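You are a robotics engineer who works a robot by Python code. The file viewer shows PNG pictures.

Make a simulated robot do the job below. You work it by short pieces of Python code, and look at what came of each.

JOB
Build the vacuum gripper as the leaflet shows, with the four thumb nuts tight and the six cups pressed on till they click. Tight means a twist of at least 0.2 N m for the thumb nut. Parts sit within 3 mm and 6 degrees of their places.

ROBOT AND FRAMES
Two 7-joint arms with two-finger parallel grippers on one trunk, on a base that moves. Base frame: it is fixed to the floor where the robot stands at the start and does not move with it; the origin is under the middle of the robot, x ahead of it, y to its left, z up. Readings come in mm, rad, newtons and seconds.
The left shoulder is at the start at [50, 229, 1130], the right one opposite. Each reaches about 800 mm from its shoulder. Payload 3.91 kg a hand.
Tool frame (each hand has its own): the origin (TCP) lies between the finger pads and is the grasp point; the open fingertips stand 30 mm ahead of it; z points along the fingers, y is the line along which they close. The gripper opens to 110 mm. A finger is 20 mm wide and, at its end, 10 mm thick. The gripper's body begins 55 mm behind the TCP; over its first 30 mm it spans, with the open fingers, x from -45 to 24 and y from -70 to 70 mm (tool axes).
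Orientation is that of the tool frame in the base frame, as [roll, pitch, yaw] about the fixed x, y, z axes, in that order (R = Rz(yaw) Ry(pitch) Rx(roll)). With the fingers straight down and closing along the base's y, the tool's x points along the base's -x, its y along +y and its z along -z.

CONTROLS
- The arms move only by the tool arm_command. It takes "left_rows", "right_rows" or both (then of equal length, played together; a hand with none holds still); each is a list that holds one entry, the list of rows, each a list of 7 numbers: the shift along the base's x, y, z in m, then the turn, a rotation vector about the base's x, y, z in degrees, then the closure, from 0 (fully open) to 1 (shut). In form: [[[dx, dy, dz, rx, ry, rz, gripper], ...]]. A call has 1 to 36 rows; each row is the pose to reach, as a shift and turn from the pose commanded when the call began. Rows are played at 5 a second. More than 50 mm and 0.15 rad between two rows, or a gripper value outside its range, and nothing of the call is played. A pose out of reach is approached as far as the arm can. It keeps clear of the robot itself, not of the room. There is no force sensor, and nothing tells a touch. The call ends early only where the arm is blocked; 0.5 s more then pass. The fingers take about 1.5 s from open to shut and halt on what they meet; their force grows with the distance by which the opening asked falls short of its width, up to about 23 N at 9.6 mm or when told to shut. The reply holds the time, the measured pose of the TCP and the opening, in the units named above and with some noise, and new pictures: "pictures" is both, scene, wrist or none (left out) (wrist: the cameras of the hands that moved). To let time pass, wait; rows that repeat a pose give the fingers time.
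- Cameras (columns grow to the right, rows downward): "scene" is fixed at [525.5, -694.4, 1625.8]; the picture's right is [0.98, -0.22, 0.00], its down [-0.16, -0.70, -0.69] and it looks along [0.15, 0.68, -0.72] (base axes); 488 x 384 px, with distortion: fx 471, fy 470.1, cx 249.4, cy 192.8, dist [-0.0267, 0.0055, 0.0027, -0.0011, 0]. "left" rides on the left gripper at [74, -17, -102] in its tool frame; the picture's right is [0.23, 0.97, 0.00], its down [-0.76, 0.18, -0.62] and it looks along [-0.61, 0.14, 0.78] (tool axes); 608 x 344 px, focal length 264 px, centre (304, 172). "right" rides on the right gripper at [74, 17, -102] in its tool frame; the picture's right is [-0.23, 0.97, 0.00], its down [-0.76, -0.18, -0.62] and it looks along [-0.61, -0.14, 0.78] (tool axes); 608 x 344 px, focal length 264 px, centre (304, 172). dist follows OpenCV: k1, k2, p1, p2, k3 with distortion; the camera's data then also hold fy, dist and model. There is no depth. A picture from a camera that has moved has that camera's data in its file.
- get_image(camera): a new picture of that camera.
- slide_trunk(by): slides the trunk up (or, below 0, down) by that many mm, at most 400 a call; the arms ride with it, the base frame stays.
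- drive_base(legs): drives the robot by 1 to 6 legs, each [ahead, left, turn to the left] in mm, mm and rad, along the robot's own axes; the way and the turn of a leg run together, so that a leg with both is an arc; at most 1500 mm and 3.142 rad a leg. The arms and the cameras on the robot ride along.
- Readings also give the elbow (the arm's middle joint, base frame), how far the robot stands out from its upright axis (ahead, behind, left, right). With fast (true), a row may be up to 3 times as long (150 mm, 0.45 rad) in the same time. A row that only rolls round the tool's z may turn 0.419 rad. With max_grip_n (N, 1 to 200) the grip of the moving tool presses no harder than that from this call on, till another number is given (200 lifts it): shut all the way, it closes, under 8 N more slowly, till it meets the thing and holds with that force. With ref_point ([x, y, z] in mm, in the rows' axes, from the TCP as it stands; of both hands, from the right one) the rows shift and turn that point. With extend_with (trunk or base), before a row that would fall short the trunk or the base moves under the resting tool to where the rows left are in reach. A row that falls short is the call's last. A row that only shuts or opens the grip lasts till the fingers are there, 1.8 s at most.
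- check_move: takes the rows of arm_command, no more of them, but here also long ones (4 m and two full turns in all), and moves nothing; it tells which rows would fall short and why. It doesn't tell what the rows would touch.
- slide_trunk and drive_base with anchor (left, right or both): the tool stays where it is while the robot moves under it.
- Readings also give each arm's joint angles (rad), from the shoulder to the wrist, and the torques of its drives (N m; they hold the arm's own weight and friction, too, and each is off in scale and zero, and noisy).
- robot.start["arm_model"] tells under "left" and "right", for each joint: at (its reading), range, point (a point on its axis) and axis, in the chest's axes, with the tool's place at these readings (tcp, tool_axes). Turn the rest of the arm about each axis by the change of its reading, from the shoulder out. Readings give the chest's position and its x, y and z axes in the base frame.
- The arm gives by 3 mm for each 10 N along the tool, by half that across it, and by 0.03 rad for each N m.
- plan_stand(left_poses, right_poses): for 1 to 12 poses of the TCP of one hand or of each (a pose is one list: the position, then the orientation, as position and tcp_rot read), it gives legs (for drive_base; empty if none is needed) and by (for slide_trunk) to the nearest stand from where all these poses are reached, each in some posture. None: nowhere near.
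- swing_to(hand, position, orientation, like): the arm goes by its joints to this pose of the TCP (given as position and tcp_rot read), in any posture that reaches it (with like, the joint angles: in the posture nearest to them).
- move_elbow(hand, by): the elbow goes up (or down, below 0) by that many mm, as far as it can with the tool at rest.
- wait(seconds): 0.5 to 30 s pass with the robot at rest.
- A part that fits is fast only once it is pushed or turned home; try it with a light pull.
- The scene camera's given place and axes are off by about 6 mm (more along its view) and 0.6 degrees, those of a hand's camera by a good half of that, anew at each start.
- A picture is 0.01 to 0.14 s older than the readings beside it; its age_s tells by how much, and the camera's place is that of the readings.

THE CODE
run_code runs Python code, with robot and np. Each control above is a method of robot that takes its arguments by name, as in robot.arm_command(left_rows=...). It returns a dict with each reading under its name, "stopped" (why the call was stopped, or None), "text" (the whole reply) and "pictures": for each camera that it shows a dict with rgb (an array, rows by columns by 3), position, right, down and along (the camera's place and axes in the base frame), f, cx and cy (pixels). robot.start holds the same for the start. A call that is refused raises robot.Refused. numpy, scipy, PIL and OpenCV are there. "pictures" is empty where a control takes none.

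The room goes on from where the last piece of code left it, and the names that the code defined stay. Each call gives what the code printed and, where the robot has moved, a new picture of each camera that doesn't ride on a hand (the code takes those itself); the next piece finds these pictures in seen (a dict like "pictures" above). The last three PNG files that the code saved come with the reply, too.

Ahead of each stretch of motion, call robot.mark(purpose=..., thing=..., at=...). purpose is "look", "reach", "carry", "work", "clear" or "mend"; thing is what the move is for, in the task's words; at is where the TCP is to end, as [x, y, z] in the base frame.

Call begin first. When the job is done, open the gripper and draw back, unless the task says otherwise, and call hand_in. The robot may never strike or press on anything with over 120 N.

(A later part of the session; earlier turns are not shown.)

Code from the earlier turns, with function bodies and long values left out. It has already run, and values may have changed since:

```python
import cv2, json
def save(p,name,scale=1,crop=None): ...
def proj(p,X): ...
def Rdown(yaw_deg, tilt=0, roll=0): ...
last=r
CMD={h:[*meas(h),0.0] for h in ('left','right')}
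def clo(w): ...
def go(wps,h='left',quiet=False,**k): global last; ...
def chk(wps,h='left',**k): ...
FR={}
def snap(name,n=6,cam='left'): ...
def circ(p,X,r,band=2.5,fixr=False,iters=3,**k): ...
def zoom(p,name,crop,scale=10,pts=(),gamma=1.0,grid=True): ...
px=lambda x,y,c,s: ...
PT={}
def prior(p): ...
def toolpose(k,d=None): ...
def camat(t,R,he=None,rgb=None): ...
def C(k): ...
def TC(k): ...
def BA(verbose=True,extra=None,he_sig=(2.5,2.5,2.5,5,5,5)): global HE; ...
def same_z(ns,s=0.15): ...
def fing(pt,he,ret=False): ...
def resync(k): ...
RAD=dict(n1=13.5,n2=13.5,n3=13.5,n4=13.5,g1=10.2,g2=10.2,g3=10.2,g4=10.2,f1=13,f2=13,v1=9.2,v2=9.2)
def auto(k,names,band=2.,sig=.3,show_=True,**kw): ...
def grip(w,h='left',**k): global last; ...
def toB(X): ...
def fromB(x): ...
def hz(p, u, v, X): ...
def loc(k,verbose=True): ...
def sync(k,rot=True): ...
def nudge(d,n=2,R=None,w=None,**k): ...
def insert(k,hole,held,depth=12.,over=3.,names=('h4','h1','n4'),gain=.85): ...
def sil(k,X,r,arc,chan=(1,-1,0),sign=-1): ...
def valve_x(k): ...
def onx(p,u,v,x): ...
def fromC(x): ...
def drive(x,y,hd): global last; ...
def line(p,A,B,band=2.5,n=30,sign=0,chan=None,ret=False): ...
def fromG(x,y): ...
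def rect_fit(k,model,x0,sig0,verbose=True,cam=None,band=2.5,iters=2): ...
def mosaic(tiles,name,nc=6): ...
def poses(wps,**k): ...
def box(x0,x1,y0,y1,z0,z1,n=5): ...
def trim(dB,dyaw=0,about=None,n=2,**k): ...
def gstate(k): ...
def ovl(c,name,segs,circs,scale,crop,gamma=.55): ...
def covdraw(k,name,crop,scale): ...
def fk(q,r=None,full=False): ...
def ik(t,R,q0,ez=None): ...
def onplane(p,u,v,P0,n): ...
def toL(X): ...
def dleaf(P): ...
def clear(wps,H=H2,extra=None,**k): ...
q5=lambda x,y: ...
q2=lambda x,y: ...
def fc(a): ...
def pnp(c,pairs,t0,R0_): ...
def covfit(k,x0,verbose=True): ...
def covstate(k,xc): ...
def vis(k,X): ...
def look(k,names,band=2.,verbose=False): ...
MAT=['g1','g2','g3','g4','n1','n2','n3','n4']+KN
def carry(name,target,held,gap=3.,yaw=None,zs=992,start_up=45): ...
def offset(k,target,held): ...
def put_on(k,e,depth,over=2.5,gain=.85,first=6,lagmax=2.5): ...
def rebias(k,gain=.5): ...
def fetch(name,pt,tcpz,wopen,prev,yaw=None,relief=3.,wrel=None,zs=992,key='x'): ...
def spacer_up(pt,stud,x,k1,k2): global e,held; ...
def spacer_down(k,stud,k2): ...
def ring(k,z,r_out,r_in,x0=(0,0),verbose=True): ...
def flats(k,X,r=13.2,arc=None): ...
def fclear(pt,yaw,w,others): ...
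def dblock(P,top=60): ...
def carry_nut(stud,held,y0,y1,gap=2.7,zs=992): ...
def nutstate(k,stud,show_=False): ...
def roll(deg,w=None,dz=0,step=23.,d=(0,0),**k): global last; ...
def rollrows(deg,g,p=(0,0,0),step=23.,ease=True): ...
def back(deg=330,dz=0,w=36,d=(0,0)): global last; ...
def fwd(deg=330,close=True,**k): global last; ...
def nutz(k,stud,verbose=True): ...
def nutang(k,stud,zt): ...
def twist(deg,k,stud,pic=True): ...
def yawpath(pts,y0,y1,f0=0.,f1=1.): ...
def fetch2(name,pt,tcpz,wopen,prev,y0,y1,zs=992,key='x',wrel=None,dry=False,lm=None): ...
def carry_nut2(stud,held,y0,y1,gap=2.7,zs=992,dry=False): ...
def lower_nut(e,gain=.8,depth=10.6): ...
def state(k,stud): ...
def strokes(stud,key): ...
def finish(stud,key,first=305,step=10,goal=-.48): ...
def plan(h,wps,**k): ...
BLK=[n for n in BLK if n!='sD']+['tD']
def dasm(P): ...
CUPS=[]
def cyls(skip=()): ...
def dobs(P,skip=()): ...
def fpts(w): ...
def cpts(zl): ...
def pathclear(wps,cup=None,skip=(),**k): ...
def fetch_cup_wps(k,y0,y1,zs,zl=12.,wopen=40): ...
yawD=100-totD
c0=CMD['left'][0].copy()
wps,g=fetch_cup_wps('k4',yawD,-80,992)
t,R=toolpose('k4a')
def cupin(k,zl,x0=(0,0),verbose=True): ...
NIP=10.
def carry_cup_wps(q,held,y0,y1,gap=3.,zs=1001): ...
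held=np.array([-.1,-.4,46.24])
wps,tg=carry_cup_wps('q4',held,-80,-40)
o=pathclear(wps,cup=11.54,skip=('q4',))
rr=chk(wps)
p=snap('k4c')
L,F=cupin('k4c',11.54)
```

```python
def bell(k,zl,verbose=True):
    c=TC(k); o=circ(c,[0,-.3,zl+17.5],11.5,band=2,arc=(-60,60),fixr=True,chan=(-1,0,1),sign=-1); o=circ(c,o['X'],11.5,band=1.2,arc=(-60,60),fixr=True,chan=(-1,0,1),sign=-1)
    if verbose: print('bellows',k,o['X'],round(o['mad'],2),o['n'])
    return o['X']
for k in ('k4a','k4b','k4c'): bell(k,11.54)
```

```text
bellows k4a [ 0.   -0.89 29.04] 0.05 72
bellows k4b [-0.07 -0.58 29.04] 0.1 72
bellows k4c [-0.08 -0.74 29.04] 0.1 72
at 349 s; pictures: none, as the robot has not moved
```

```python
held=np.array([-.1,-.95,46.24]); e=offset('k4c',PT['q4']+[0,0,NIP],held)
def cupstate(k,q,zl0,pic=True):
    p=snap(k,4); look(k,[n for n in BLK if n!=q and n not in CUPS and n[:2]!='sc']); t,R=toolpose(k)
    c=C(k); S=PT[q]; o=np.array(c['position']); az=np.degrees(np.arctan2(*(o-S)[1::-1])); zb=(t+R.apply([0,0,zl0+17.5]))[2]; best=None
    for dz in(0,2,4,-2):
        f=circ(c,[*S[:2],zb+dz],11.5,band=1.8,arc=(az-60,az+60),fixr=True,chan=(-1,0,1),sign=-1)
        if f is not None and f['n']>50:
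            f=circ(c,f['X'],11.5,band=1.2,arc=(az-60,az+60),fixr=True,chan=(-1,0,1),sign=-1)
            if best is None or f['mad']<best['mad']: best=f
    d=best['X']-o; s=((S-o)[:2]@d[:2])/(d[:2]@d[:2]); Y=o+s*d
    foot=Y[2]-17.2-S[2]
    print('   foot above shoulder: by picture',round(foot,2),'by hand',round((t+R.apply([0,0,zl0+34.7]))[2]-S[2],2),'side',(Y-S)[:2],'mad',round(best['mad'],2),'| tcp z',round(t[2],2),'lag',round(t[2]-CMD['left'][0][2],2),'w',last['left_width'])
    if pic: zoom(p,'l.png',(250,90,360,190),8,gamma=.7)
    return foot
c=CMD['left'][0]+[-.8*e[0],-.8*e[1],0]; z0=c[2]-e[2]; zq4=z0-NIP
robot.mark(purpose='carry',thing='cup',at=[c[0],c[1],zq4])
go([([c[0],c[1],z0+1.],None,None,.9),([c[0],c[1],z0-2],None,None,3),([c[0],c[1],z0-7],None,None,3)],ease=False)
cupstate('k4d','q4',11.54)
```

```text
held - target [-0.42 -0.13  2.38] tilt [ -0.1    0.03 -48.23]
left t 350.3 pos [ 702.2 -202.6  979.2] err [-0.62  0.11 -1.18] rot err(deg) [-0.04  0.18 -0.14] w 25.2 stopped None
   q [ 1.66  0.37 -1.55  1.44  1.65 -1.63  0.51] tau [14.71  0.42  5.71  0.42 -0.12  0.09 -0.09] elbow [579.4, 72.0, 1149.8] chest z 1123.9
look k4d ['q1', 'q5', 'tC'] d [ 0.03  0.02  0.19 -0.23  0.1   0.24] max res px 0.31
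   foot above shoulder: by picture 1.47 by hand 2.68 side [0.27 0.52] mad 0.07 | tcp z 979.44 lag -0.94 w 25.2
at 350 s; pictures: scene, l.png
```

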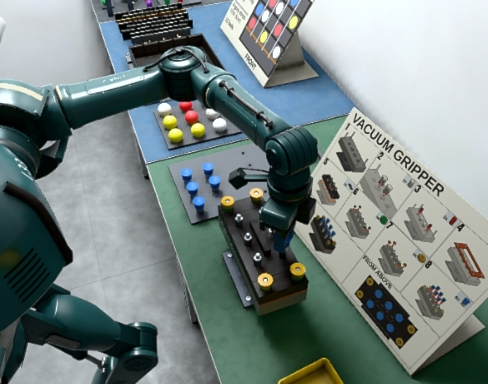

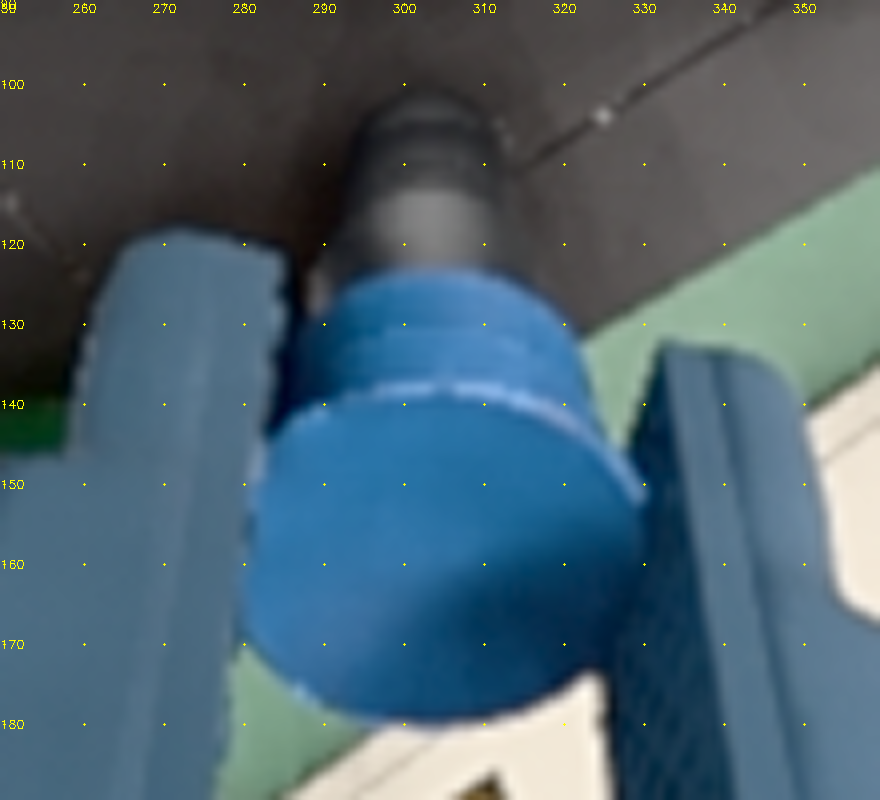

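```python
c=CMD['left'][0].copy(); robot.mark(purpose='work',thing='cup',at=[c[0],c[1],c[2]-3])
go([(c+[0,0,-9.],)],n=4,ease=False)
cupstate('k4e','q4',11.54); bell('k4d',11.54); bell('k4e',11.54)
```

```text
left t 351.3 pos [ 701.8 -204.   977.7] err [-1.02 -1.29  6.32] rot err(deg) [-0.14 -0.11 -0.2 ] w 25.2 stopped None
   q [ 1.66  0.37 -1.55  1.44  1.64 -1.63  0.51] tau [10.44 -0.35  2.12 -0.5  -0.5   0.54 -0.04] elbow [579.8, 70.7, 1147.5] chest z 1122.3
look k4e ['q1', 'q5', 'q6', 'tC'] d [-0.2   0.92 -0.45 -0.14  0.06  0.29] max res px 0.45
   foot above shoulder: by picture -0.27 by hand 0.67 side [0.05 0.1 ] mad 0.05 | tcp z 977.43 lag 6.05 w 25.2
bellows k4d [-0.06 -0.53 29.04] 0.1 72
bellows k4e [-0.06 -0.28 29.04] 0.1 72
at 351 s; pictures: scene, l.png
```

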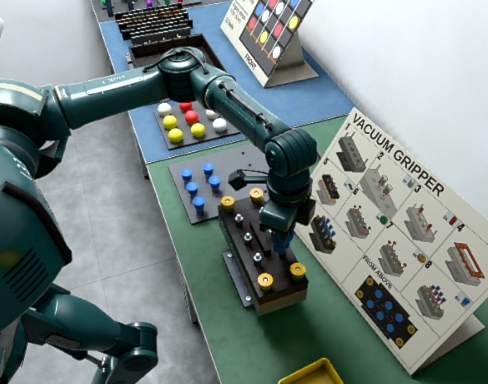

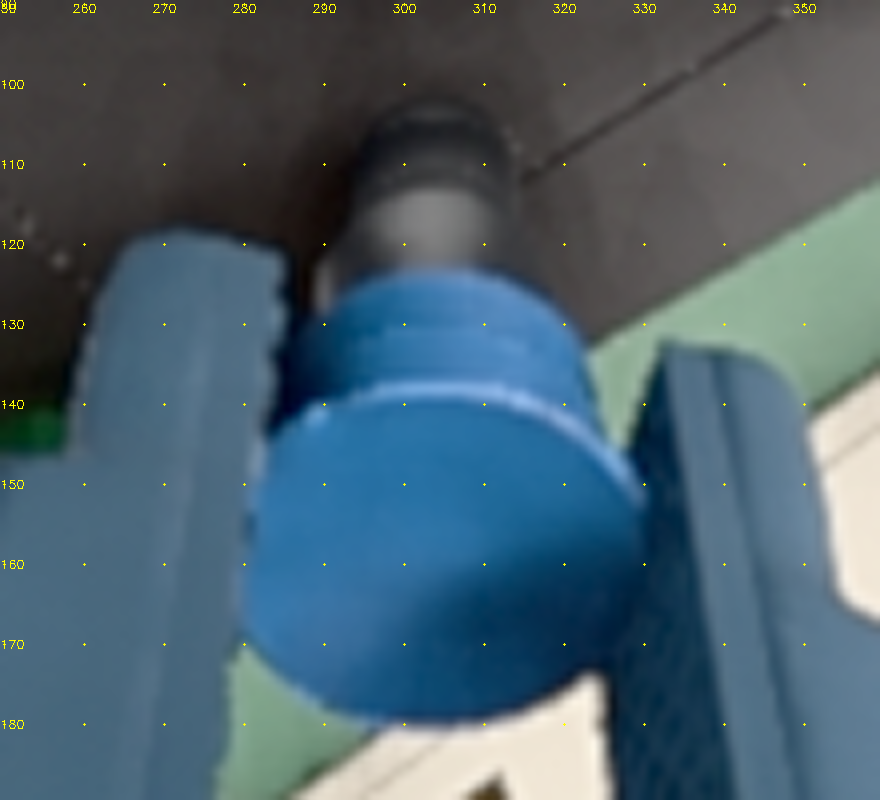

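```python
c=CMD['left'][0].copy(); robot.mark(purpose='work',thing='cup',at=[c[0],c[1],977.5])
go([(c+[0,0,8.7],)],n=3,ease=False)
cupstate('k4f','q4',11.54); bell('k4f',11.54)
```

```text
left t 352.1 pos [ 701.9 -204.1  977.7] err [-0.92 -1.39 -2.38] rot err(deg) [ 0.06  0.1  -0.2 ] w 25.2 stopped None
   q [ 1.66  0.37 -1.55  1.44  1.64 -1.63  0.52] tau [17.05  0.4   7.2  -0.68 -0.33  0.25 -0.09] elbow [580.4, 69.8, 1146.3] chest z 1123.6
look k4f ['q1', 'q5', 'q6', 'tC'] d [ 0.79  1.11  0.06 -0.01 -0.1   0.09] max res px 0.51
   foot above shoulder: by picture -0.29 by hand 0.55 side [0.04 0.09] mad 0.05 | tcp z 977.32 lag -2.77 w 25.2
bellows k4f [-0.08 -0.25 29.04] 0.1 72
at 352 s; pictures: scene, l.png
```

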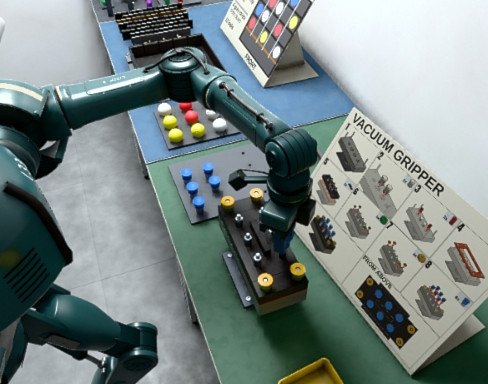

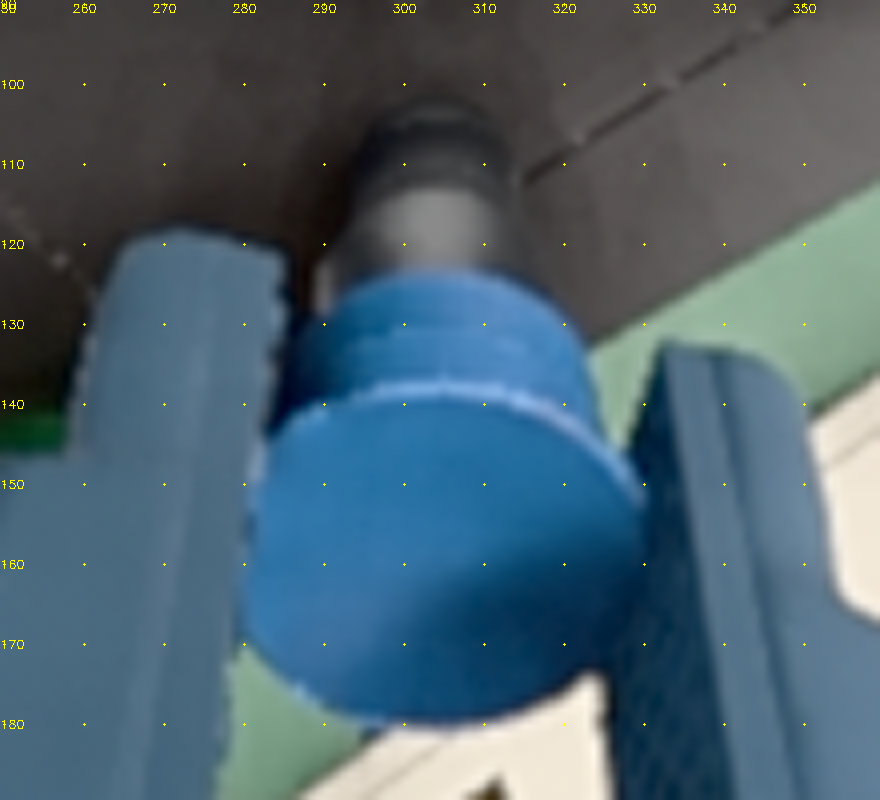

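```python
c=CMD['left'][0].copy()
go([(c+[-.3,-.7,1.6],)],n=2,ease=False)
cupstate('k4g','q4',11.54); bell('k4g',11.54)
```

```text
left t 352.7 pos [ 701.8 -204.2  977.7] err [-0.72 -0.79 -3.98] rot err(deg) [ 0.09  0.15 -0.2 ] w 25.2 stopped None
   q [ 1.66  0.37 -1.55  1.44  1.64 -1.63  0.52] tau [18.14  1.21  7.54  0.46 -0.07 -0.18 -0.09] elbow [580.4, 69.8, 1146.3] chest z 1123.7
look k4g ['q1', 'q5', 'q6', 'tC'] d [ 0.82  1.13  0.07  0.02 -0.13 -0.07] max res px 0.46
   foot above shoulder: by picture 0.3 by hand 0.57 side [-0.04 -0.09] mad 0.05 | tcp z 977.34 lag -4.35 w 25.2
bellows k4g [-0.09 -0.23 29.04] 0.09 72
at 353 s; pictures: scene, l.png
```

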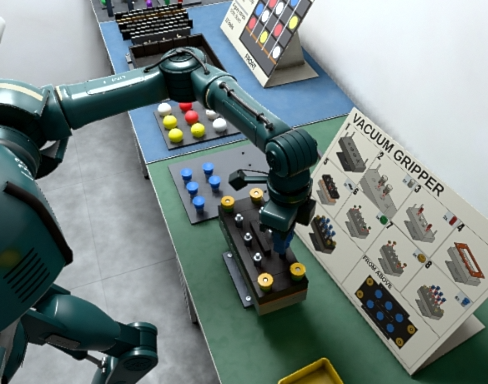

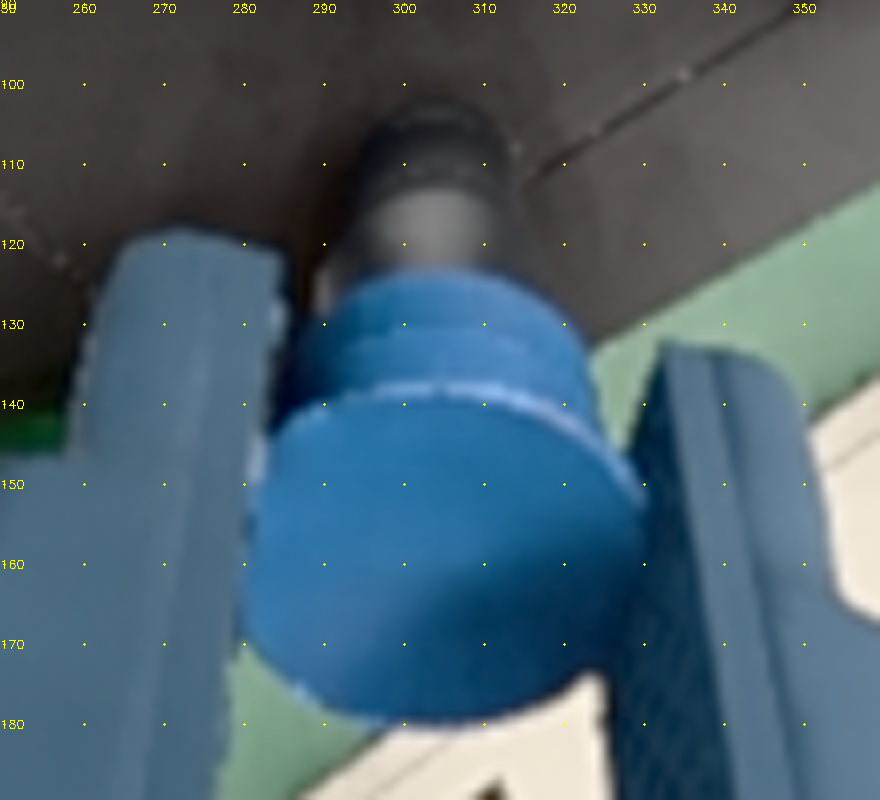

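```python
def fetch_cup(k,prevq,y0,y1=-40,zs=1008):
    g0=CMD['left'][2]; CMD['left'][2]=clo(39); wps,g=fetch_cup_wps(k,y0,y1,zs); o=pathclear(wps,skip=(k,prevq)); rr=chk(wps); CMD['left'][2]=g0
    assert o.min()>=6 and 'every row' in rr['text']
    c0=CMD['left'][0].copy(); robot.mark(purpose='clear',thing='cup',at=[c0[0],c0[1],zs]); grip(39)
    snap(prevq+'o',4)
    robot.mark(purpose='reach',thing='cup',at=list(g)); go(wps)
    p=snap(k+'a'); look(k+'a',MAT+[n for n in BLK if n[0]=='t']); t,R=toolpose(k+'a'); x=R.inv().apply(PT[k]-t); print(k,'in tool',x)
    L,F=cupin(k+'a',x[2],x[:2]); B=bell(k+'a',x[2]); return x,L,F,B
for k in MAT: RAD[k]=14.05
CUPS.append('q4')
x,L,F,B=fetch_cup('k1','q4',-40)
save(FR['k1a'],'l.png',2); zoom(FR['q4o'],'l0.png',(250,90,360,190),8,gamma=.7)
```

```text
15 rows (fingers/cup, body): [(27, 77), (36, 93), (36, 96), (34, 96), (33, 107), (39, 116), (39, 117), (42, 105), (49, 78), (53, 59), (28, 45), (13, 40), (13, 34), (13, 33), (13, 33)]
15 rows: every row is in reach
left t 353.7 pos [ 702.2 -204.   980.2] err [-0.32 -0.59 -1.48] rot err(deg) [ 0.09  0.15 -0.2 ] w 38.9 stopped None
   q [ 1.66  0.36 -1.55  1.43  1.65 -1.64  0.51] tau [15.81 -0.21  5.64  0.49 -0.02  0.21 -0.09] elbow [579.8, 69.9, 1150.6] chest z 1123.8
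left t 357.0 pos [574.7  36.  854. ] err [-1.09  1.12 -1.1 ] rot err(deg) [ 0.09  0.15 -0.2 ] w 38.9 stopped None
   q [ 1.41  1.25 -1.7   2.2   1.37 -1.38  0.41] tau [ 8.16  1.63  5.05  1.84 -0.02  0.18 -0.14] elbow [426.5, 291.0, 1104.5] chest z 1125.8
look k1a ['k1', 'k2', 'k3'] d [ 0.99  0.03  0.18  0.47  0.03 -1.05] max res px 0.57
k1 in tool [-1.09 -0.81 10.93]
cup k1a lip [-1.27 -0.71 10.93] 14.06 0.06 51 foot [-1.16 -0.89 45.63] 0.05 72
bellows k1a [-1.05 -0.7  28.43] 0.04 72
at 357 s; pictures: scene, l.png, l0.png
```

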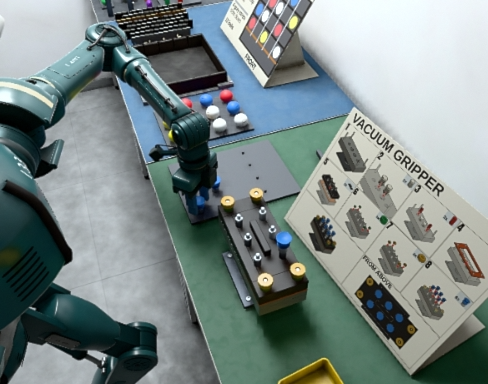

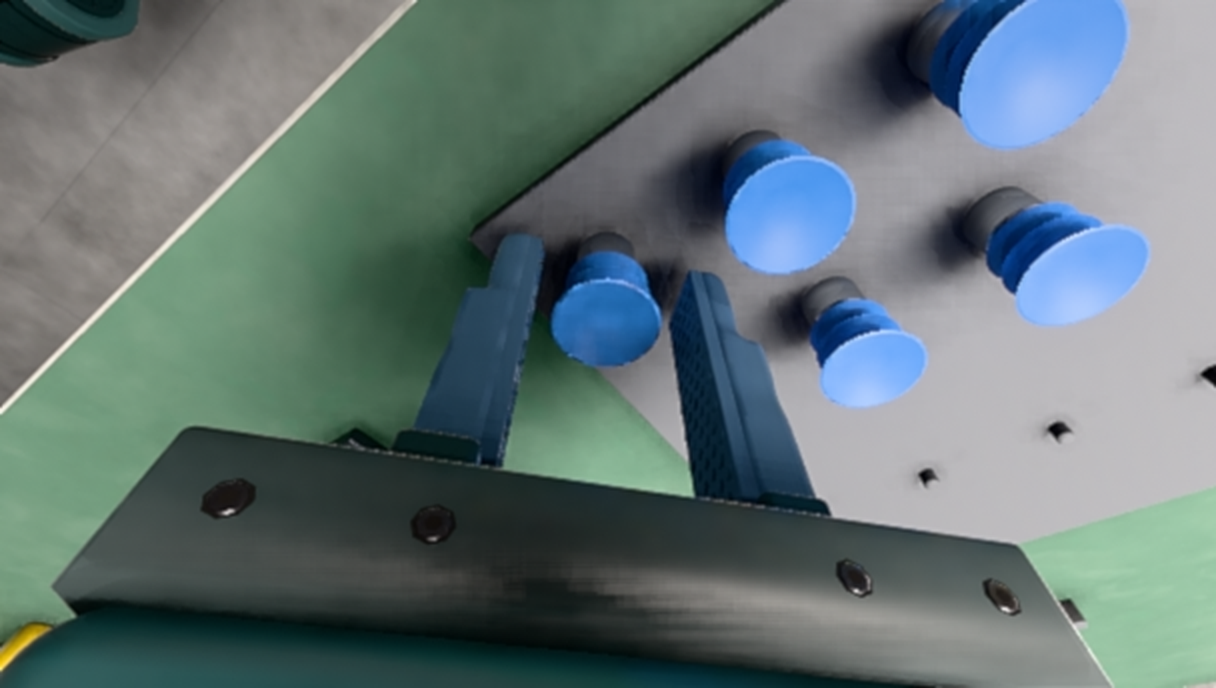

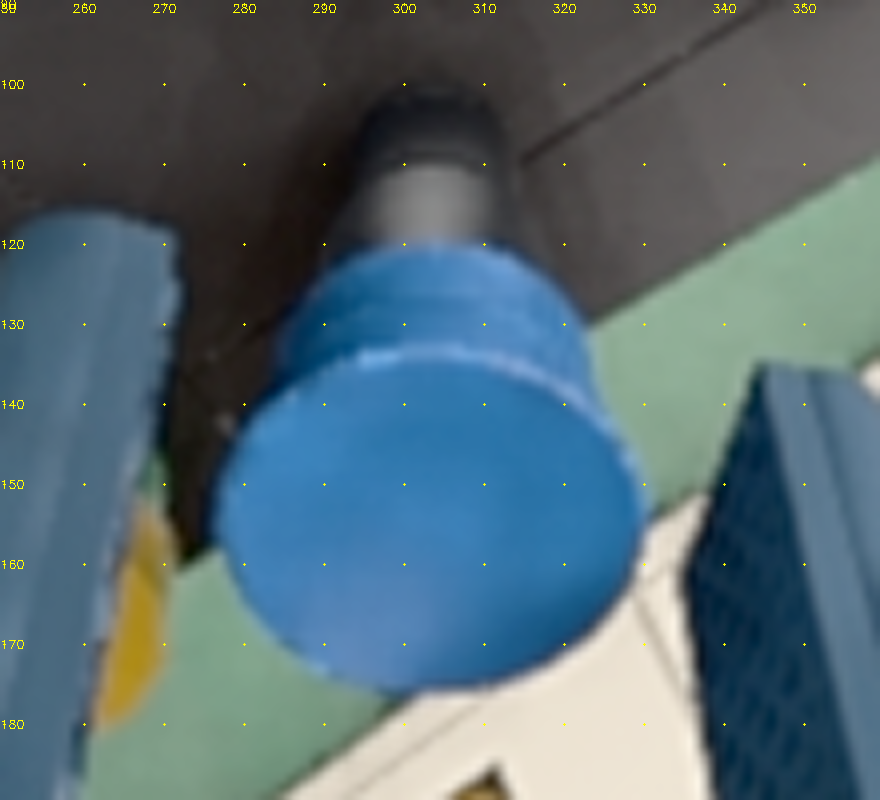

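```python
def take_cup(k,q,x,yaw=-40):
    grip(0); MAT.remove(k); assert 24<last['left_width']<28.5
    snap(k+'b'); L,F=cupin(k+'b',x[2],x[:2]); B=bell(k+'b',x[2])
    wps,tg=carry_cup_wps(q,F,yaw,yaw,zs=1003); o=pathclear(wps,cup=x[2],skip=(q,)); rr=chk(wps)
    assert o.min()>=6 and 'every row' in rr['text']
    robot.mark(purpose='carry',thing='cup',at=list(tg)); go(wps)
    p=snap(k+'c'); look(k+'c',[n for n in BLK if n!=q and n not in CUPS and n[:2]!='sc']); B2=bell(k+'c',x[2])
    F2=F+2*(B2-B); print('foot in hand',F2); e=offset(k+'c',PT[q]+[0,0,NIP],F2)
    zoom(p,'l0.png',(250,90,360,190),8,gamma=.7); return e
e=take_cup('k1','q1',x); save(FR['k1c'],'l.png',2)
```

```text
left t 357.8 pos [575.6  36.3 854.3] err [-0.19  1.42 -0.8 ] rot err(deg) [ 0.09  0.15 -0.2 ] w 25.4 stopped None
   q [ 1.41  1.25 -1.7   2.2   1.37 -1.38  0.41] tau [ 8.59  1.05  5.02  1.9   0.06  0.14 -0.11] elbow [426.5, 291.0, 1104.5] chest z 1125.8
cup k1b lip [-0.81  0.12 10.93] 14.06 0.1 51 foot [-0.55 -1.21 45.63] 0.05 72
bellows k1b [-0.47 -0.43 28.43] 0.0 72
14 rows (fingers/cup, body): [(14, 33), (14, 38), (30, 49), (56, 67), (60, 95), (51, 119), (23, 115), (21, 113), (14, 108), (15, 95), (20, 92), (15, 86), (12, 80), (12, 78)]
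14 rows: every row is in reach
left t 361.0 pos [ 653.9 -206.7  988.2] err [ 0.72  2.09 -1.01] rot err(deg) [ 0.09  0.15 -0.2 ] w 25.4 stopped None
   q [ 1.69  0.41 -1.56  1.64  1.69 -1.63  0.68] tau [14.53 -0.31  6.62  0.01  0.1   0.12 -0.06] elbow [575.6, 84.5, 1159.6] chest z 1123.8
look k1c ['q2', 'q3', 'q5', 'q6', 'tC'] d [-0.31  0.14 -0.56 -0.06 -0.05  0.39] max res px 0.42
bellows k1c [-0.46 -0.4  28.43] 0.05 72
foot in hand [-0.53 -1.14 45.63]
held - target [-0.15  1.94  1.11] tilt [  0.02   0.1  -48.26]
at 361 s; pictures: scene, l0.png, l.png
```

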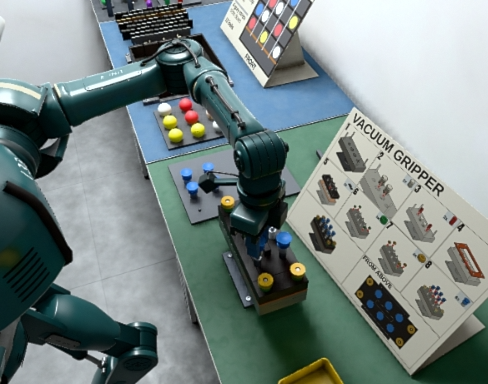

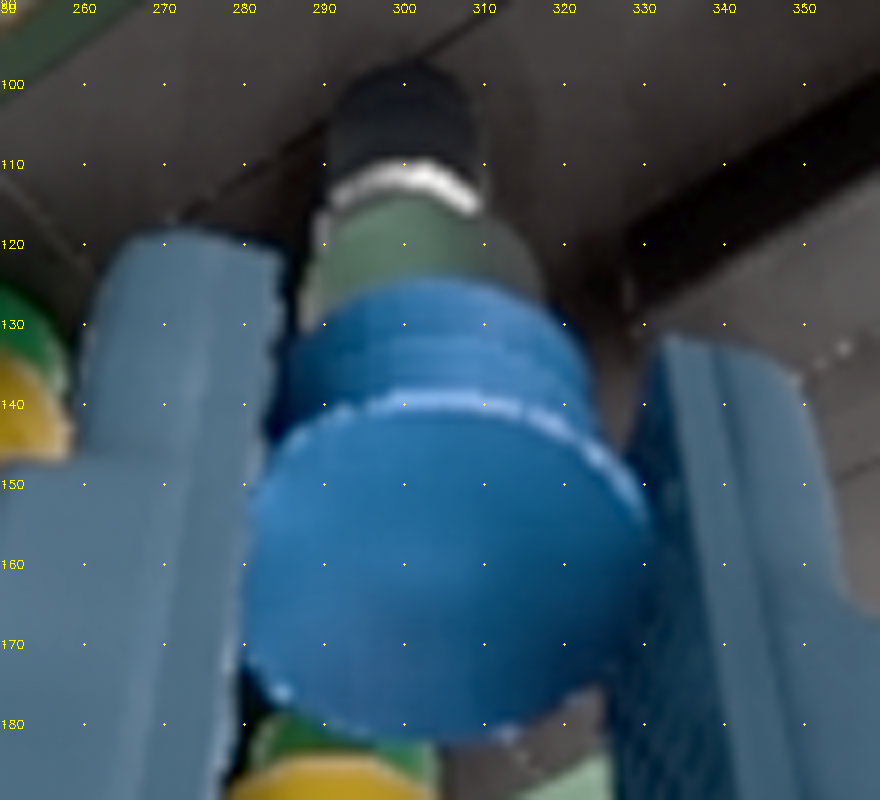

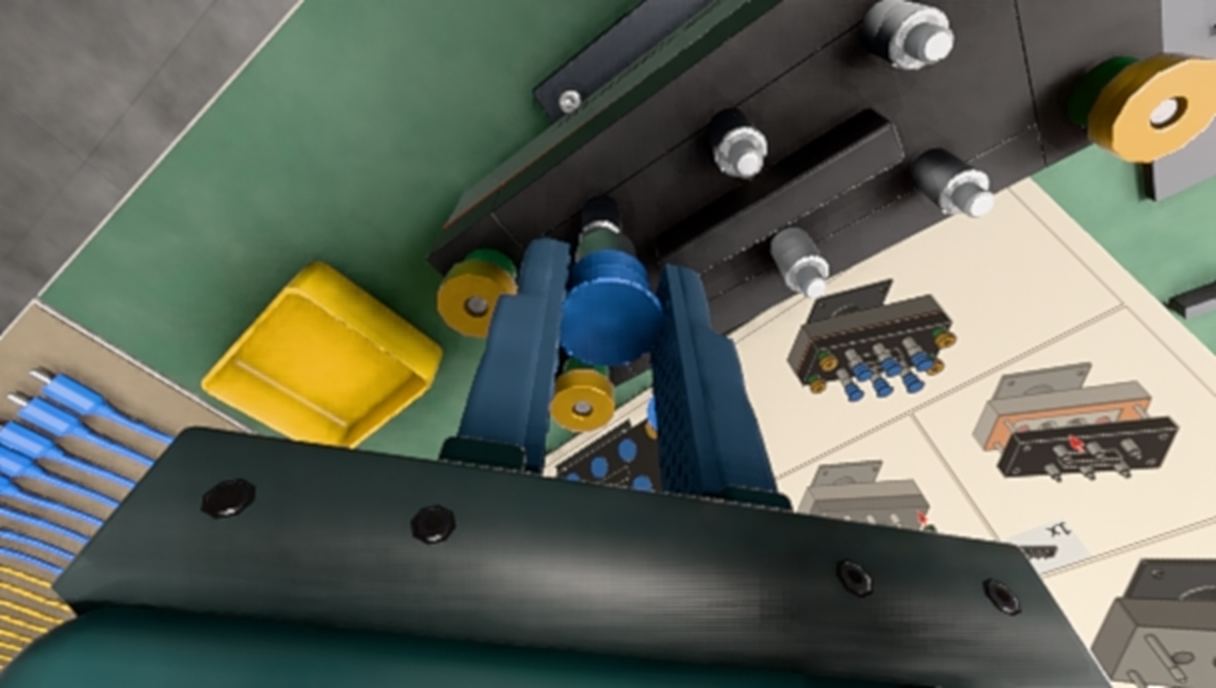

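```python
def seat_cup(k,q,x,e,press=9.5,pull=3.6):
    zl=x[2]; c=CMD['left'][0]+[-.85*e[0],-.85*e[1],0]; z0=c[2]-e[2]; off=toolpose(k+'c')[0][2]-c[2]
    robot.mark(purpose='carry',thing='cup',at=[c[0],c[1],z0-NIP])
    go([([c[0],c[1],z0+min(1.3,e[2])],None,None,.9),([c[0],c[1],z0-2],None,None,3),([c[0],c[1],z0-7],None,None,3)],ease=False)
    f=cupstate(k+'d',q,zl); t,R=toolpose(k+'d'); hand=(t+R.apply([0,0,zl+34.7]))[2]-PT[q][2]
    if hand>5.2 or f>5.5: print('not on the nipple'); return False
    B=bell(k+'d',zl); ax=t+R.apply([B[0],-.2,zl+8])-PT[q]; d=np.clip(-.6*ax[:2],-.8,.8); print('axis off',ax[:2])
    c=CMD['left'][0].copy(); robot.mark(purpose='work',thing='cup',at=[c[0],c[1],c[2]-3])
    go([(c+[*d,-(press-2.7+hand)],)],n=4,ease=False)
    cupstate(k+'e',q,zl); t1=toolpose(k+'e')[0]; bell(k+'e',zl); tau1=np.array(last['left_joint torques'])
    c=CMD['left'][0].copy(); go([([c[0],c[1],t1[2]+pull+.5],)],n=3,ease=False)
    cupstate(k+'f',q,zl); t2=toolpose(k+'f')[0]; bell(k+'f',zl)
    print('rise under the pull',round(t2[2]-t1[2],2),'raw',FR[k+'f']['tcp'][0][2]-FR[k+'e']['tcp'][0][2]); return t2[2]-t1[2]<1.
ok=seat_cup('k1','q1',x,e); print(ok)
```

```text
left t 362.2 pos [ 653.1 -210.1  983.2] err [-0.21  0.33  2.1 ] rot err(deg) [ 0.14  0.03 -0.2 ] w 25.4 stopped None
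   q [ 1.68  0.4  -1.56  1.63  1.68 -1.62  0.68] tau [12.07 -0.2   5.13  0.41  0.01  0.5  -0.14] elbow [578.5, 80.3, 1158.2] chest z 1124.0
look k1d ['q2', 'q5', 'q6'] d [-0.01  0.26  0.35  0.27 -0.09  0.12] max res px 0.26
   foot above shoulder: by picture 7.74 by hand 7.63 side [0.17 0.33] mad 0.04 | tcp z 983.85 lag 2.74 w 25.4
not on the nipple
False
at 362 s; pictures: scene, l.png
```

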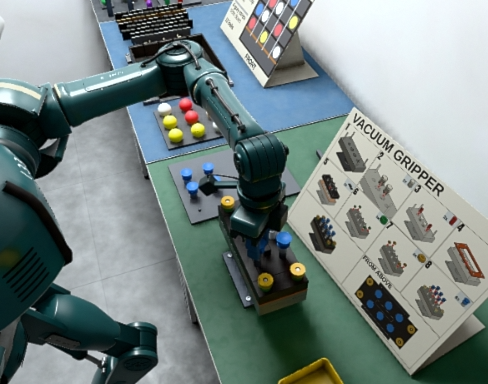

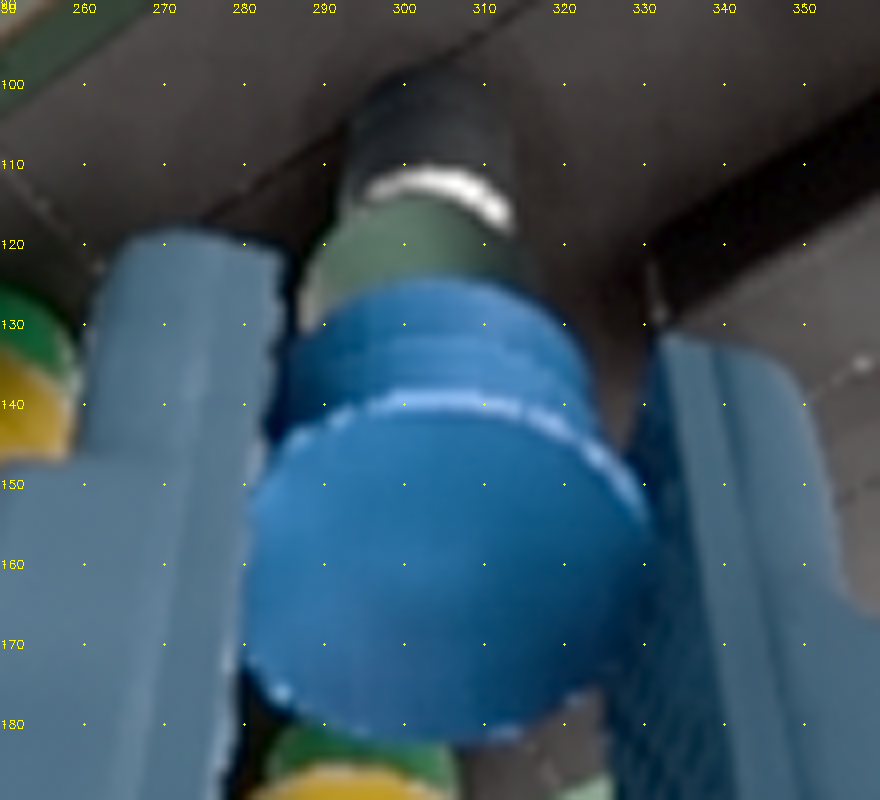

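```python
B2=bell('k1d',x[2]); Bb=bell('k1b',x[2]); L,Fb=cupin('k1b',x[2],x[:2]); F2=Fb+2*(B2-Bb); print(F2); e=offset('k1d',PT['q1'],F2)
t,R=toolpose('k1d'); print('spigot in tool',R.inv().apply(PT['q1']-t))
for k,q in (('k1c','q1'),('k1d','q1'),('k4c','q4')):
    t,R=toolpose(k); S=R.inv().apply(PT[q]-t); f=circ(TC(k),S,7.,band=1.2,arc=(-60,60),fixr=True,sign=-1); print(k,'barrel top by picture',f['X'],'by landmarks',S,round(f['mad'],2))
print(toolpose('k1d')[0],CMD['left'][0])
tiles=[]
for k in ['k4c','k4d','k4e','k1c','k1d','k1b']:
    im=FR[k]['rgb'][92:132,284:324]; im=cv2.resize((255*(im/255.)**.55).astype(np.uint8),None,fx=9,fy=9,interpolation=cv2.INTER_CUBIC)
    cv2.putText(im,k,(5,20),0,.6,(255,0,255),2); cv2.line(im,(175,0),(175,360),(0,255,255),1); tiles.append(im)
mosaic(tiles,'l.png',3)
```

```text
bellows k1d [-0.42 -0.39 28.43] 0.05 72
bellows k1b [-0.47 -0.43 28.43] 0.0 72
cup k1b lip [-0.81  0.12 10.93] 14.06 0.1 51 foot [-0.55 -1.21 45.63] 0.05 72
[-0.45 -1.13 45.63]
held - target [-0.12 -0.42  7.63] tilt [  0.15   0.08 -48.34]
spigot in tool [-0.28 -0.75 53.26]
k1c barrel top by picture [-1.64 -2.75 56.74] by landmarks [-1.91 -2.52 56.74] 0.05
k1d barrel top by picture [ 0.01 -0.99 53.26] by landmarks [-0.28 -0.75 53.26] 0.05
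k4c barrel top by picture [-0.23 -0.57 58.62] by landmarks [-0.34 -0.55 58.62] 0.1
[ 653.11 -209.46  983.85] [ 653.31 -210.43  981.1 ]
at 362 s; pictures: l.png
```

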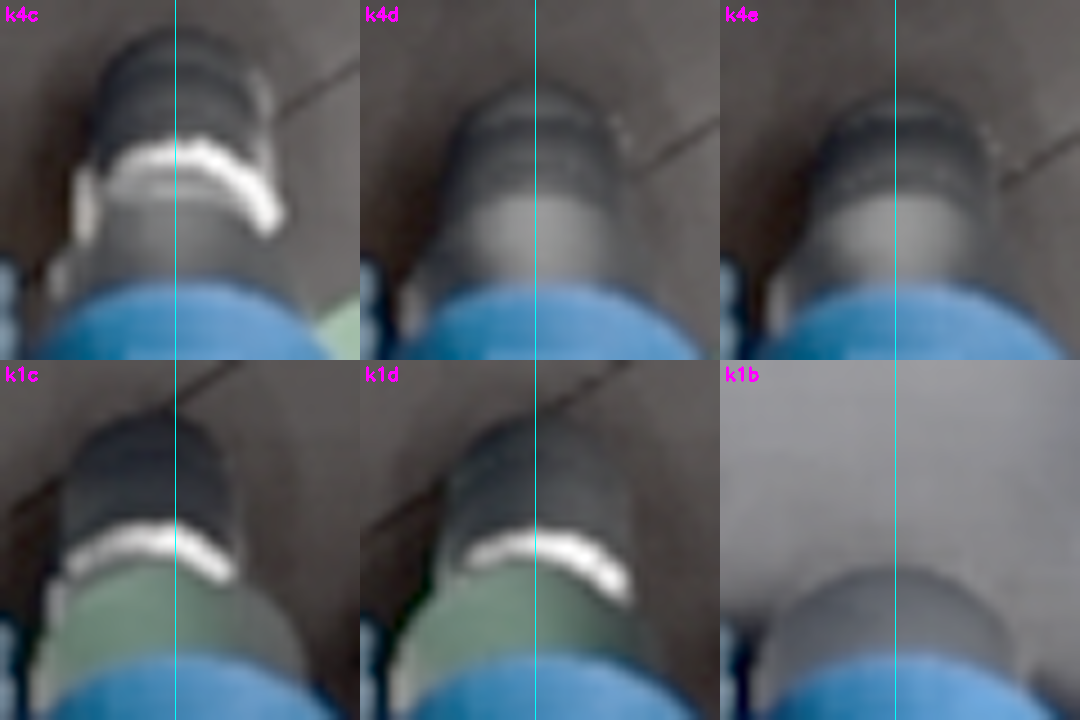

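```python
tiles=[]
for k,q in (('k1c','q3'),('k1c','q6'),('k1c','q5'),('k4c','q6'),('nB4','q2'),('n2c','q4')):
    c=C(k); S=PT[q]; o=np.array(c['position'])
    f=circ(c,S+[0,0,10],3.3,band=1.5,sign=-1); X=f['X']; d=X-o; s=((S-o)[:2]@d[:2])/(d[:2]@d[:2]); Y=o+s*d
    print(k,q,'top',round(Y[2]-S[2],2),'r',round(f['r']*s,2),'mad',round(f['mad'],2),'view angle',round(np.degrees(np.arctan2(np.hypot(*d[:2]),-d[2]))))
    u,v=proj(c,S+[0,0,3]).round().astype(int); u=np.clip(u,22,585); v=np.clip(v,22,320)
    im=FR[k]['rgb'][v-22:v+22,u-22:u+22]; tiles.append(cv2.resize(im,None,fx=8,fy=8,interpolation=cv2.INTER_CUBIC))
mosaic(tiles,'l.png',3)
```

```text
k1c q3 top 10.09 r 3.22 mad 0.08 view angle 30
k1c q6 top 9.19 r 3.45 mad 0.1 view angle 41
k1c q5 top 9.65 r 3.57 mad 0.15 view angle 38
k4c q6 top 9.88 r 3.25 mad 0.05 view angle 30
nB4 q2 top 8.76 r 4.14 mad 0.08 view angle 48
n2c q4 top 9.34 r 3.35 mad 0.14 view angle 46
at 362 s; pictures: l.png
```

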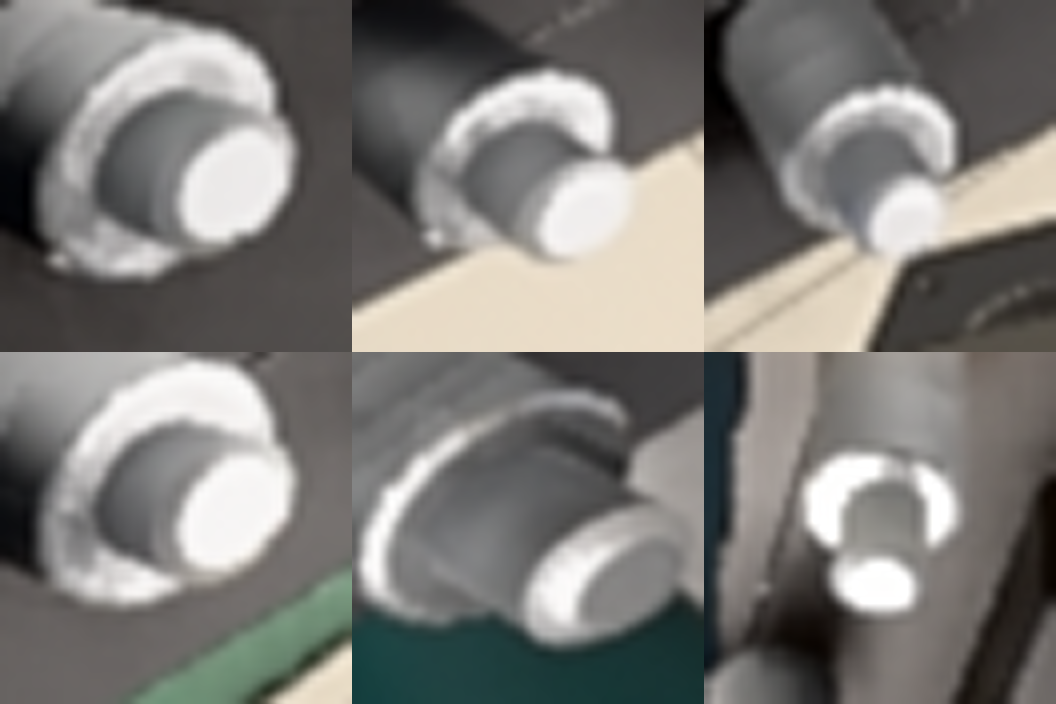

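```python
c=CMD['left'][0].copy(); robot.mark(purpose='work',thing='cup',at=[c[0],c[1]+.6,976.5])
go([(c+[.1,.6,2.],None,None,2.2),(c+[.1,.6,-2.],None,None,2)],ease=False)
cupstate('k1d2','q1',x[2]); bell('k1d2',x[2]); t,R=toolpose('k1d2'); print('spigot in tool',R.inv().apply(PT['q1']-t),t-CMD['left'][0])
```

```text
left t 363.1 pos [ 653.9 -209.7  978.6] err [ 0.49  0.13 -0.5 ] rot err(deg) [ 0.09  0.15 -0.2 ] w 25.4 stopped None
   q [ 1.67  0.4  -1.56  1.63  1.67 -1.61  0.68] tau [14.25  0.35  6.02  0.66  0.    0.28 -0.06] elbow [576.3, 76.7, 1156.7] chest z 1123.8
look k1d2 ['q2', 'q3', 'q5', 'q6', 'tC'] d [-0.15  0.08 -0.25  0.04 -0.16  0.46] max res px 0.37
   foot above shoulder: by picture 2.82 by hand 2.56 side [0.22 0.43] mad 0.05 | tcp z 978.78 lag -0.33 w 25.4
bellows k1d2 [-0.36 -0.41 28.43] 0.05 72
spigot in tool [-0.15 -0.87 48.19] [-0.08  0.45 -0.33]
at 363 s; pictures: scene, l.png
```

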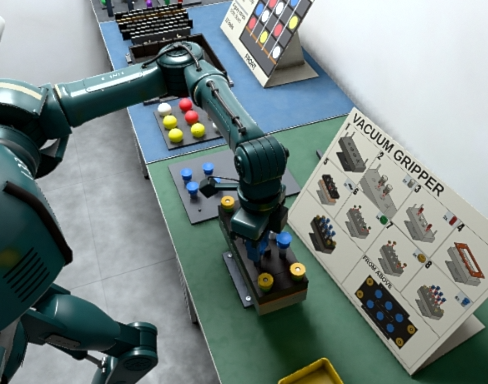

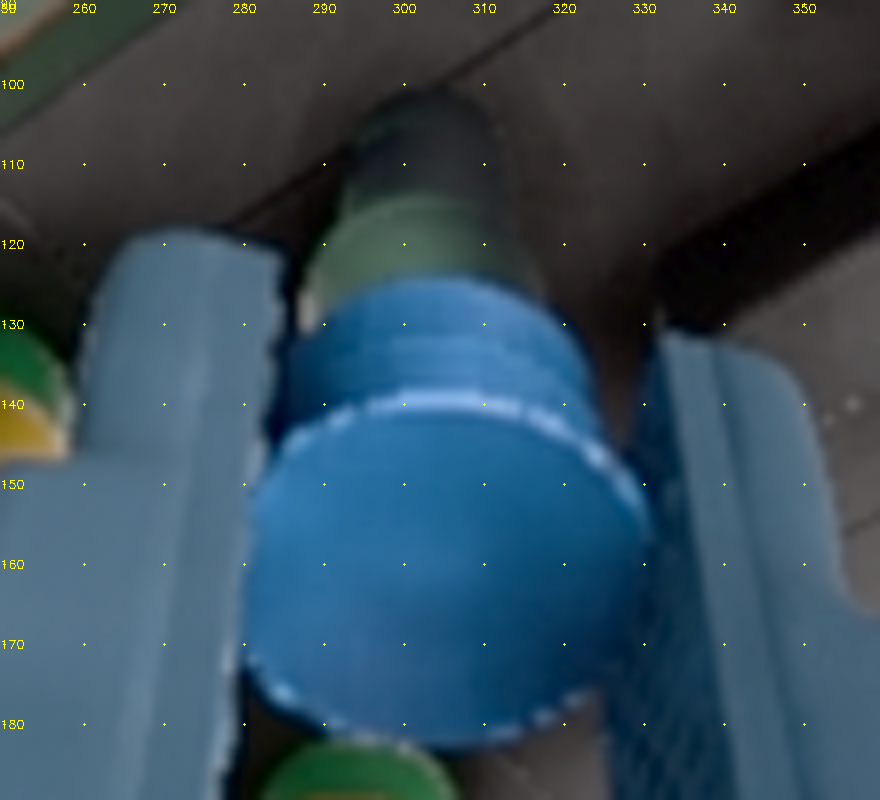

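```python
def press_cup(k,q,x,kd,press=9.5,pull=3.4):
    zl=x[2]; t,R=toolpose(kd); hand=(t+R.apply([0,0,zl+34.7]))[2]-PT[q][2]
    B=bell(kd,zl); ax=t+R.apply([B[0],-.2,zl+8])-PT[q]; d=np.clip(-.6*ax[:2],-.8,.8); print('axis off',ax[:2])
    c=CMD['left'][0].copy(); robot.mark(purpose='work',thing='cup',at=[c[0],c[1],t[2]-hand])
    go([([c[0]+d[0],c[1]+d[1],t[2]-hand+2.7-press+.5],)],n=4,ease=False)
    cupstate(k+'e',q,zl); t1=toolpose(k+'e')[0]; bell(k+'e',zl)
    c=CMD['left'][0].copy(); go([([c[0],c[1],t1[2]+pull+.5],)],n=3,ease=False)
    cupstate(k+'f',q,zl); t2=toolpose(k+'f')[0]; bell(k+'f',zl)
    print('rise under the pull',round(t2[2]-t1[2],2),'raw',FR[k+'f']['tcp'][0][2]-FR[k+'e']['tcp'][0][2]); return t2[2]-t1[2]<1.
ok=press_cup('k1','q1',x,'k1d2'); print(ok)
```

```text
bellows k1d2 [-0.36 -0.41 28.43] 0.05 72
axis off [0.63 0.32]
left t 364.1 pos [ 652.2 -210.7  976.3] err [-0.84 -0.67  6.39] rot err(deg) [ 0.16 -0.13 -0.26] w 25.4 stopped None
   q [ 1.67  0.4  -1.57  1.64  1.66 -1.61  0.68] tau [ 8.85 -0.68  2.16 -0.21 -0.46  0.65 -0.19] elbow [578.5, 78.9, 1152.2] chest z 1124.9
look k1e ['q2', 'q3', 'q5', 'q6'] d [-0.45  0.81  0.23  0.18 -0.13  0.67] max res px 0.37
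   foot above shoulder: by picture -0.33 by hand 0.09 side [0.17 0.33] mad 0.05 | tcp z 976.3 lag 6.39 w 25.4
bellows k1e [-0.46 -0.17 28.43] 0.05 72
left t 365.1 pos [ 652.3 -210.7  976.3] err [-0.74 -0.67 -3.9 ] rot err(deg) [ 0.25  0.16 -0.2 ] w 25.4 stopped None
   q [ 1.67  0.4  -1.56  1.64  1.67 -1.61  0.68] tau [17.39  1.31  8.24 -0.76 -0.36 -0.33 -0.19] elbow [578.5, 78.9, 1152.2] chest z 1124.4
look k1f ['q2', 'q3', 'q5', 'q6'] d [-0.15  0.55 -0.03  0.1  -0.12  0.39] max res px 0.37
   foot above shoulder: by picture 0.07 by hand 0.23 side [0.08 0.15] mad 0.05 | tcp z 976.44 lag -3.76 w 25.4
bellows k1f [-0.56 -0.19 28.43] 0.05 72
rise under the pull 0.14 raw 0.0
True
at 365 s; pictures: scene, l.png
```

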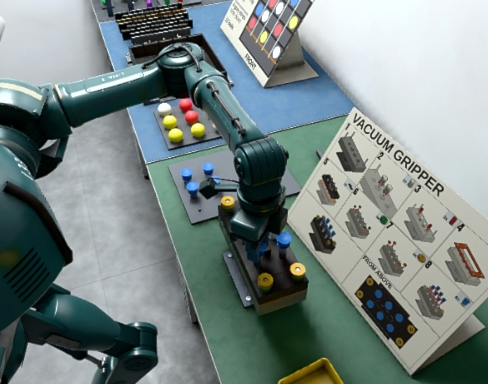

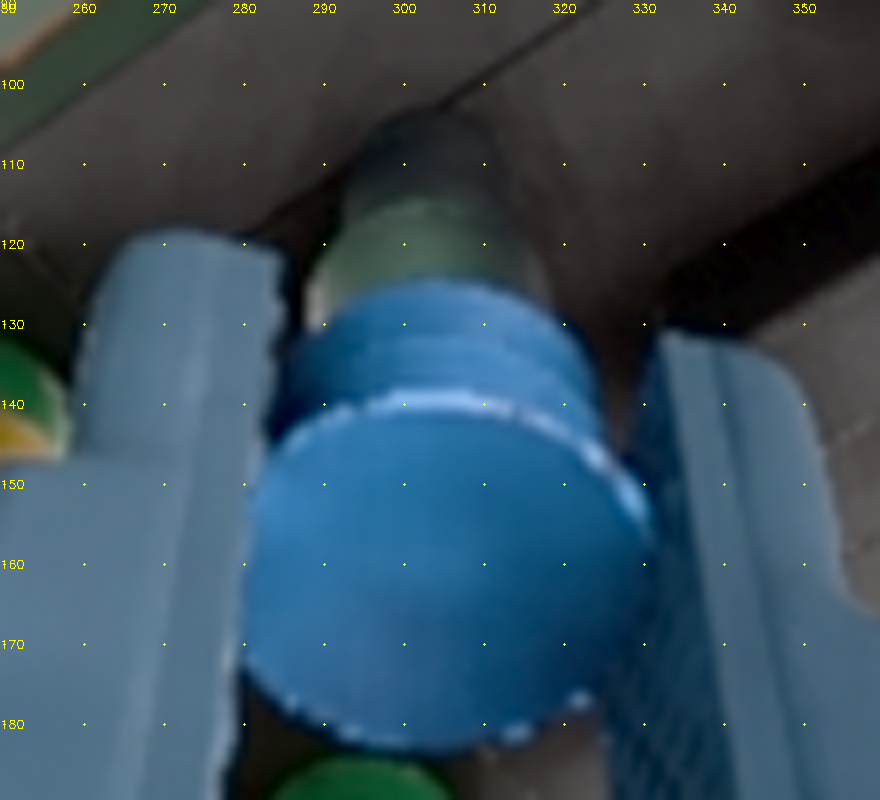

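```python
CUPS.append('q1')
x,L,F,B=fetch_cup('k5','q1',-40)
assert np.abs(x[:2]).max()<2.5
e=take_cup('k5','q5',x); save(FR['k5c'],'l.png',2)
t,R=toolpose('k5c'); print('tracking',t-CMD['left'][0])
```

```text
15 rows (fingers/cup, body): [(10, 76), (19, 93), (39, 96), (36, 94), (32, 99), (38, 115), (34, 111), (45, 94), (74, 76), (57, 74), (31, 62), (14, 60), (13, 58), (13, 57), (13, 57)]
15 rows: every row is in reach
left t 365.7 pos [ 654.5 -209.9  979.8] err [ 1.46  0.13 -0.4 ] rot err(deg) [ 0.25  0.16 -0.2 ] w 39.2 stopped None
   q [ 1.67  0.4  -1.56  1.63  1.67 -1.62  0.68] tau [13.82  0.27  6.16  0.34  0.03  0.26 -0.14] elbow [579.9, 79.3, 1153.8] chest z 1124.7
left t 369.3 pos [621.8  92.4 855.4] err [-0.73 -0.11  0.27] rot err(deg) [ 0.25  0.16 -0.31] w 39.2 stopped None
   q [ 1.42  1.31 -1.67  1.99  1.43 -1.37  0.14] tau [ 9.41  1.13  5.61  1.26  0.01  0.09 -0.21] elbow [410.2, 297.1, 1110.2] chest z 1126.3
look k5a ['k2', 'k5', 'k6'] d [ 0.51  0.66  0.03  0.19 -0.04 -0.33] max res px 0.27
k5 in tool [-0.59 -0.4  11.97]
cup k5a lip [-0.73 -0.35 11.97] 14.1 0.08 57 foot [-0.58 -0.51 46.67] 0.05 72
bellows k5a [-0.53 -0.45 29.47] 0.05 72
left t 370.0 pos [621.9  92.5 855.5] err [-0.63 -0.01  0.37] rot err(deg) [ 0.25  0.16 -0.31] w 25.1 stopped None
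   q [ 1.42  1.31 -1.67  1.99  1.43 -1.37  0.14] tau [ 8.46  1.28  5.63  1.83  0.07  0.18 -0.07] elbow [410.2, 297.1, 1110.2] chest z 1126.3
cup k5b lip [-0.68 -0.   11.97] 14.05 0.12 53 foot [-0.53 -0.65 46.67] 0.05 72
bellows k5b [-0.46 -0.29 29.47] 0.05 72
13 rows (fingers/cup, body): [(14, 58), (14, 60), (30, 66), (56, 69), (70, 81), (48, 105), (35, 112), (19, 108), (15, 94), (17, 91), (20, 87), (15, 81), (15, 79)]
13 rows: every row is in reach
left t 373.0 pos [ 695.6 -150.8  988.9] err [ 0.2   2.05 -1.3 ] rot err(deg) [ 0.25  0.16 -0.31] w 25.1 stopped None
   q [ 1.67  0.53 -1.55  1.57  1.66 -1.65  0.49] tau [14.27  0.3   5.78  0.58 -0.09  0.26 -0.12] elbow [566.9, 120.2, 1155.0] chest z 1126.2
look k5c ['q2', 'q6', 'tB', 'tC', 'tD'] d [ 0.16  0.19  0.45 -0.67 -0.03  0.82] max res px 0.48
bellows k5c [-0.47 -0.59 29.47] 0.15 72
foot in hand [-0.56 -1.26 46.67]
held - target [-0.41  1.59  2.07] tilt [  0.14   0.17 -48.37]
tracking [ 0.04  1.91 -0.93]
at 373 s; pictures: scene, l0.png, l.png
```

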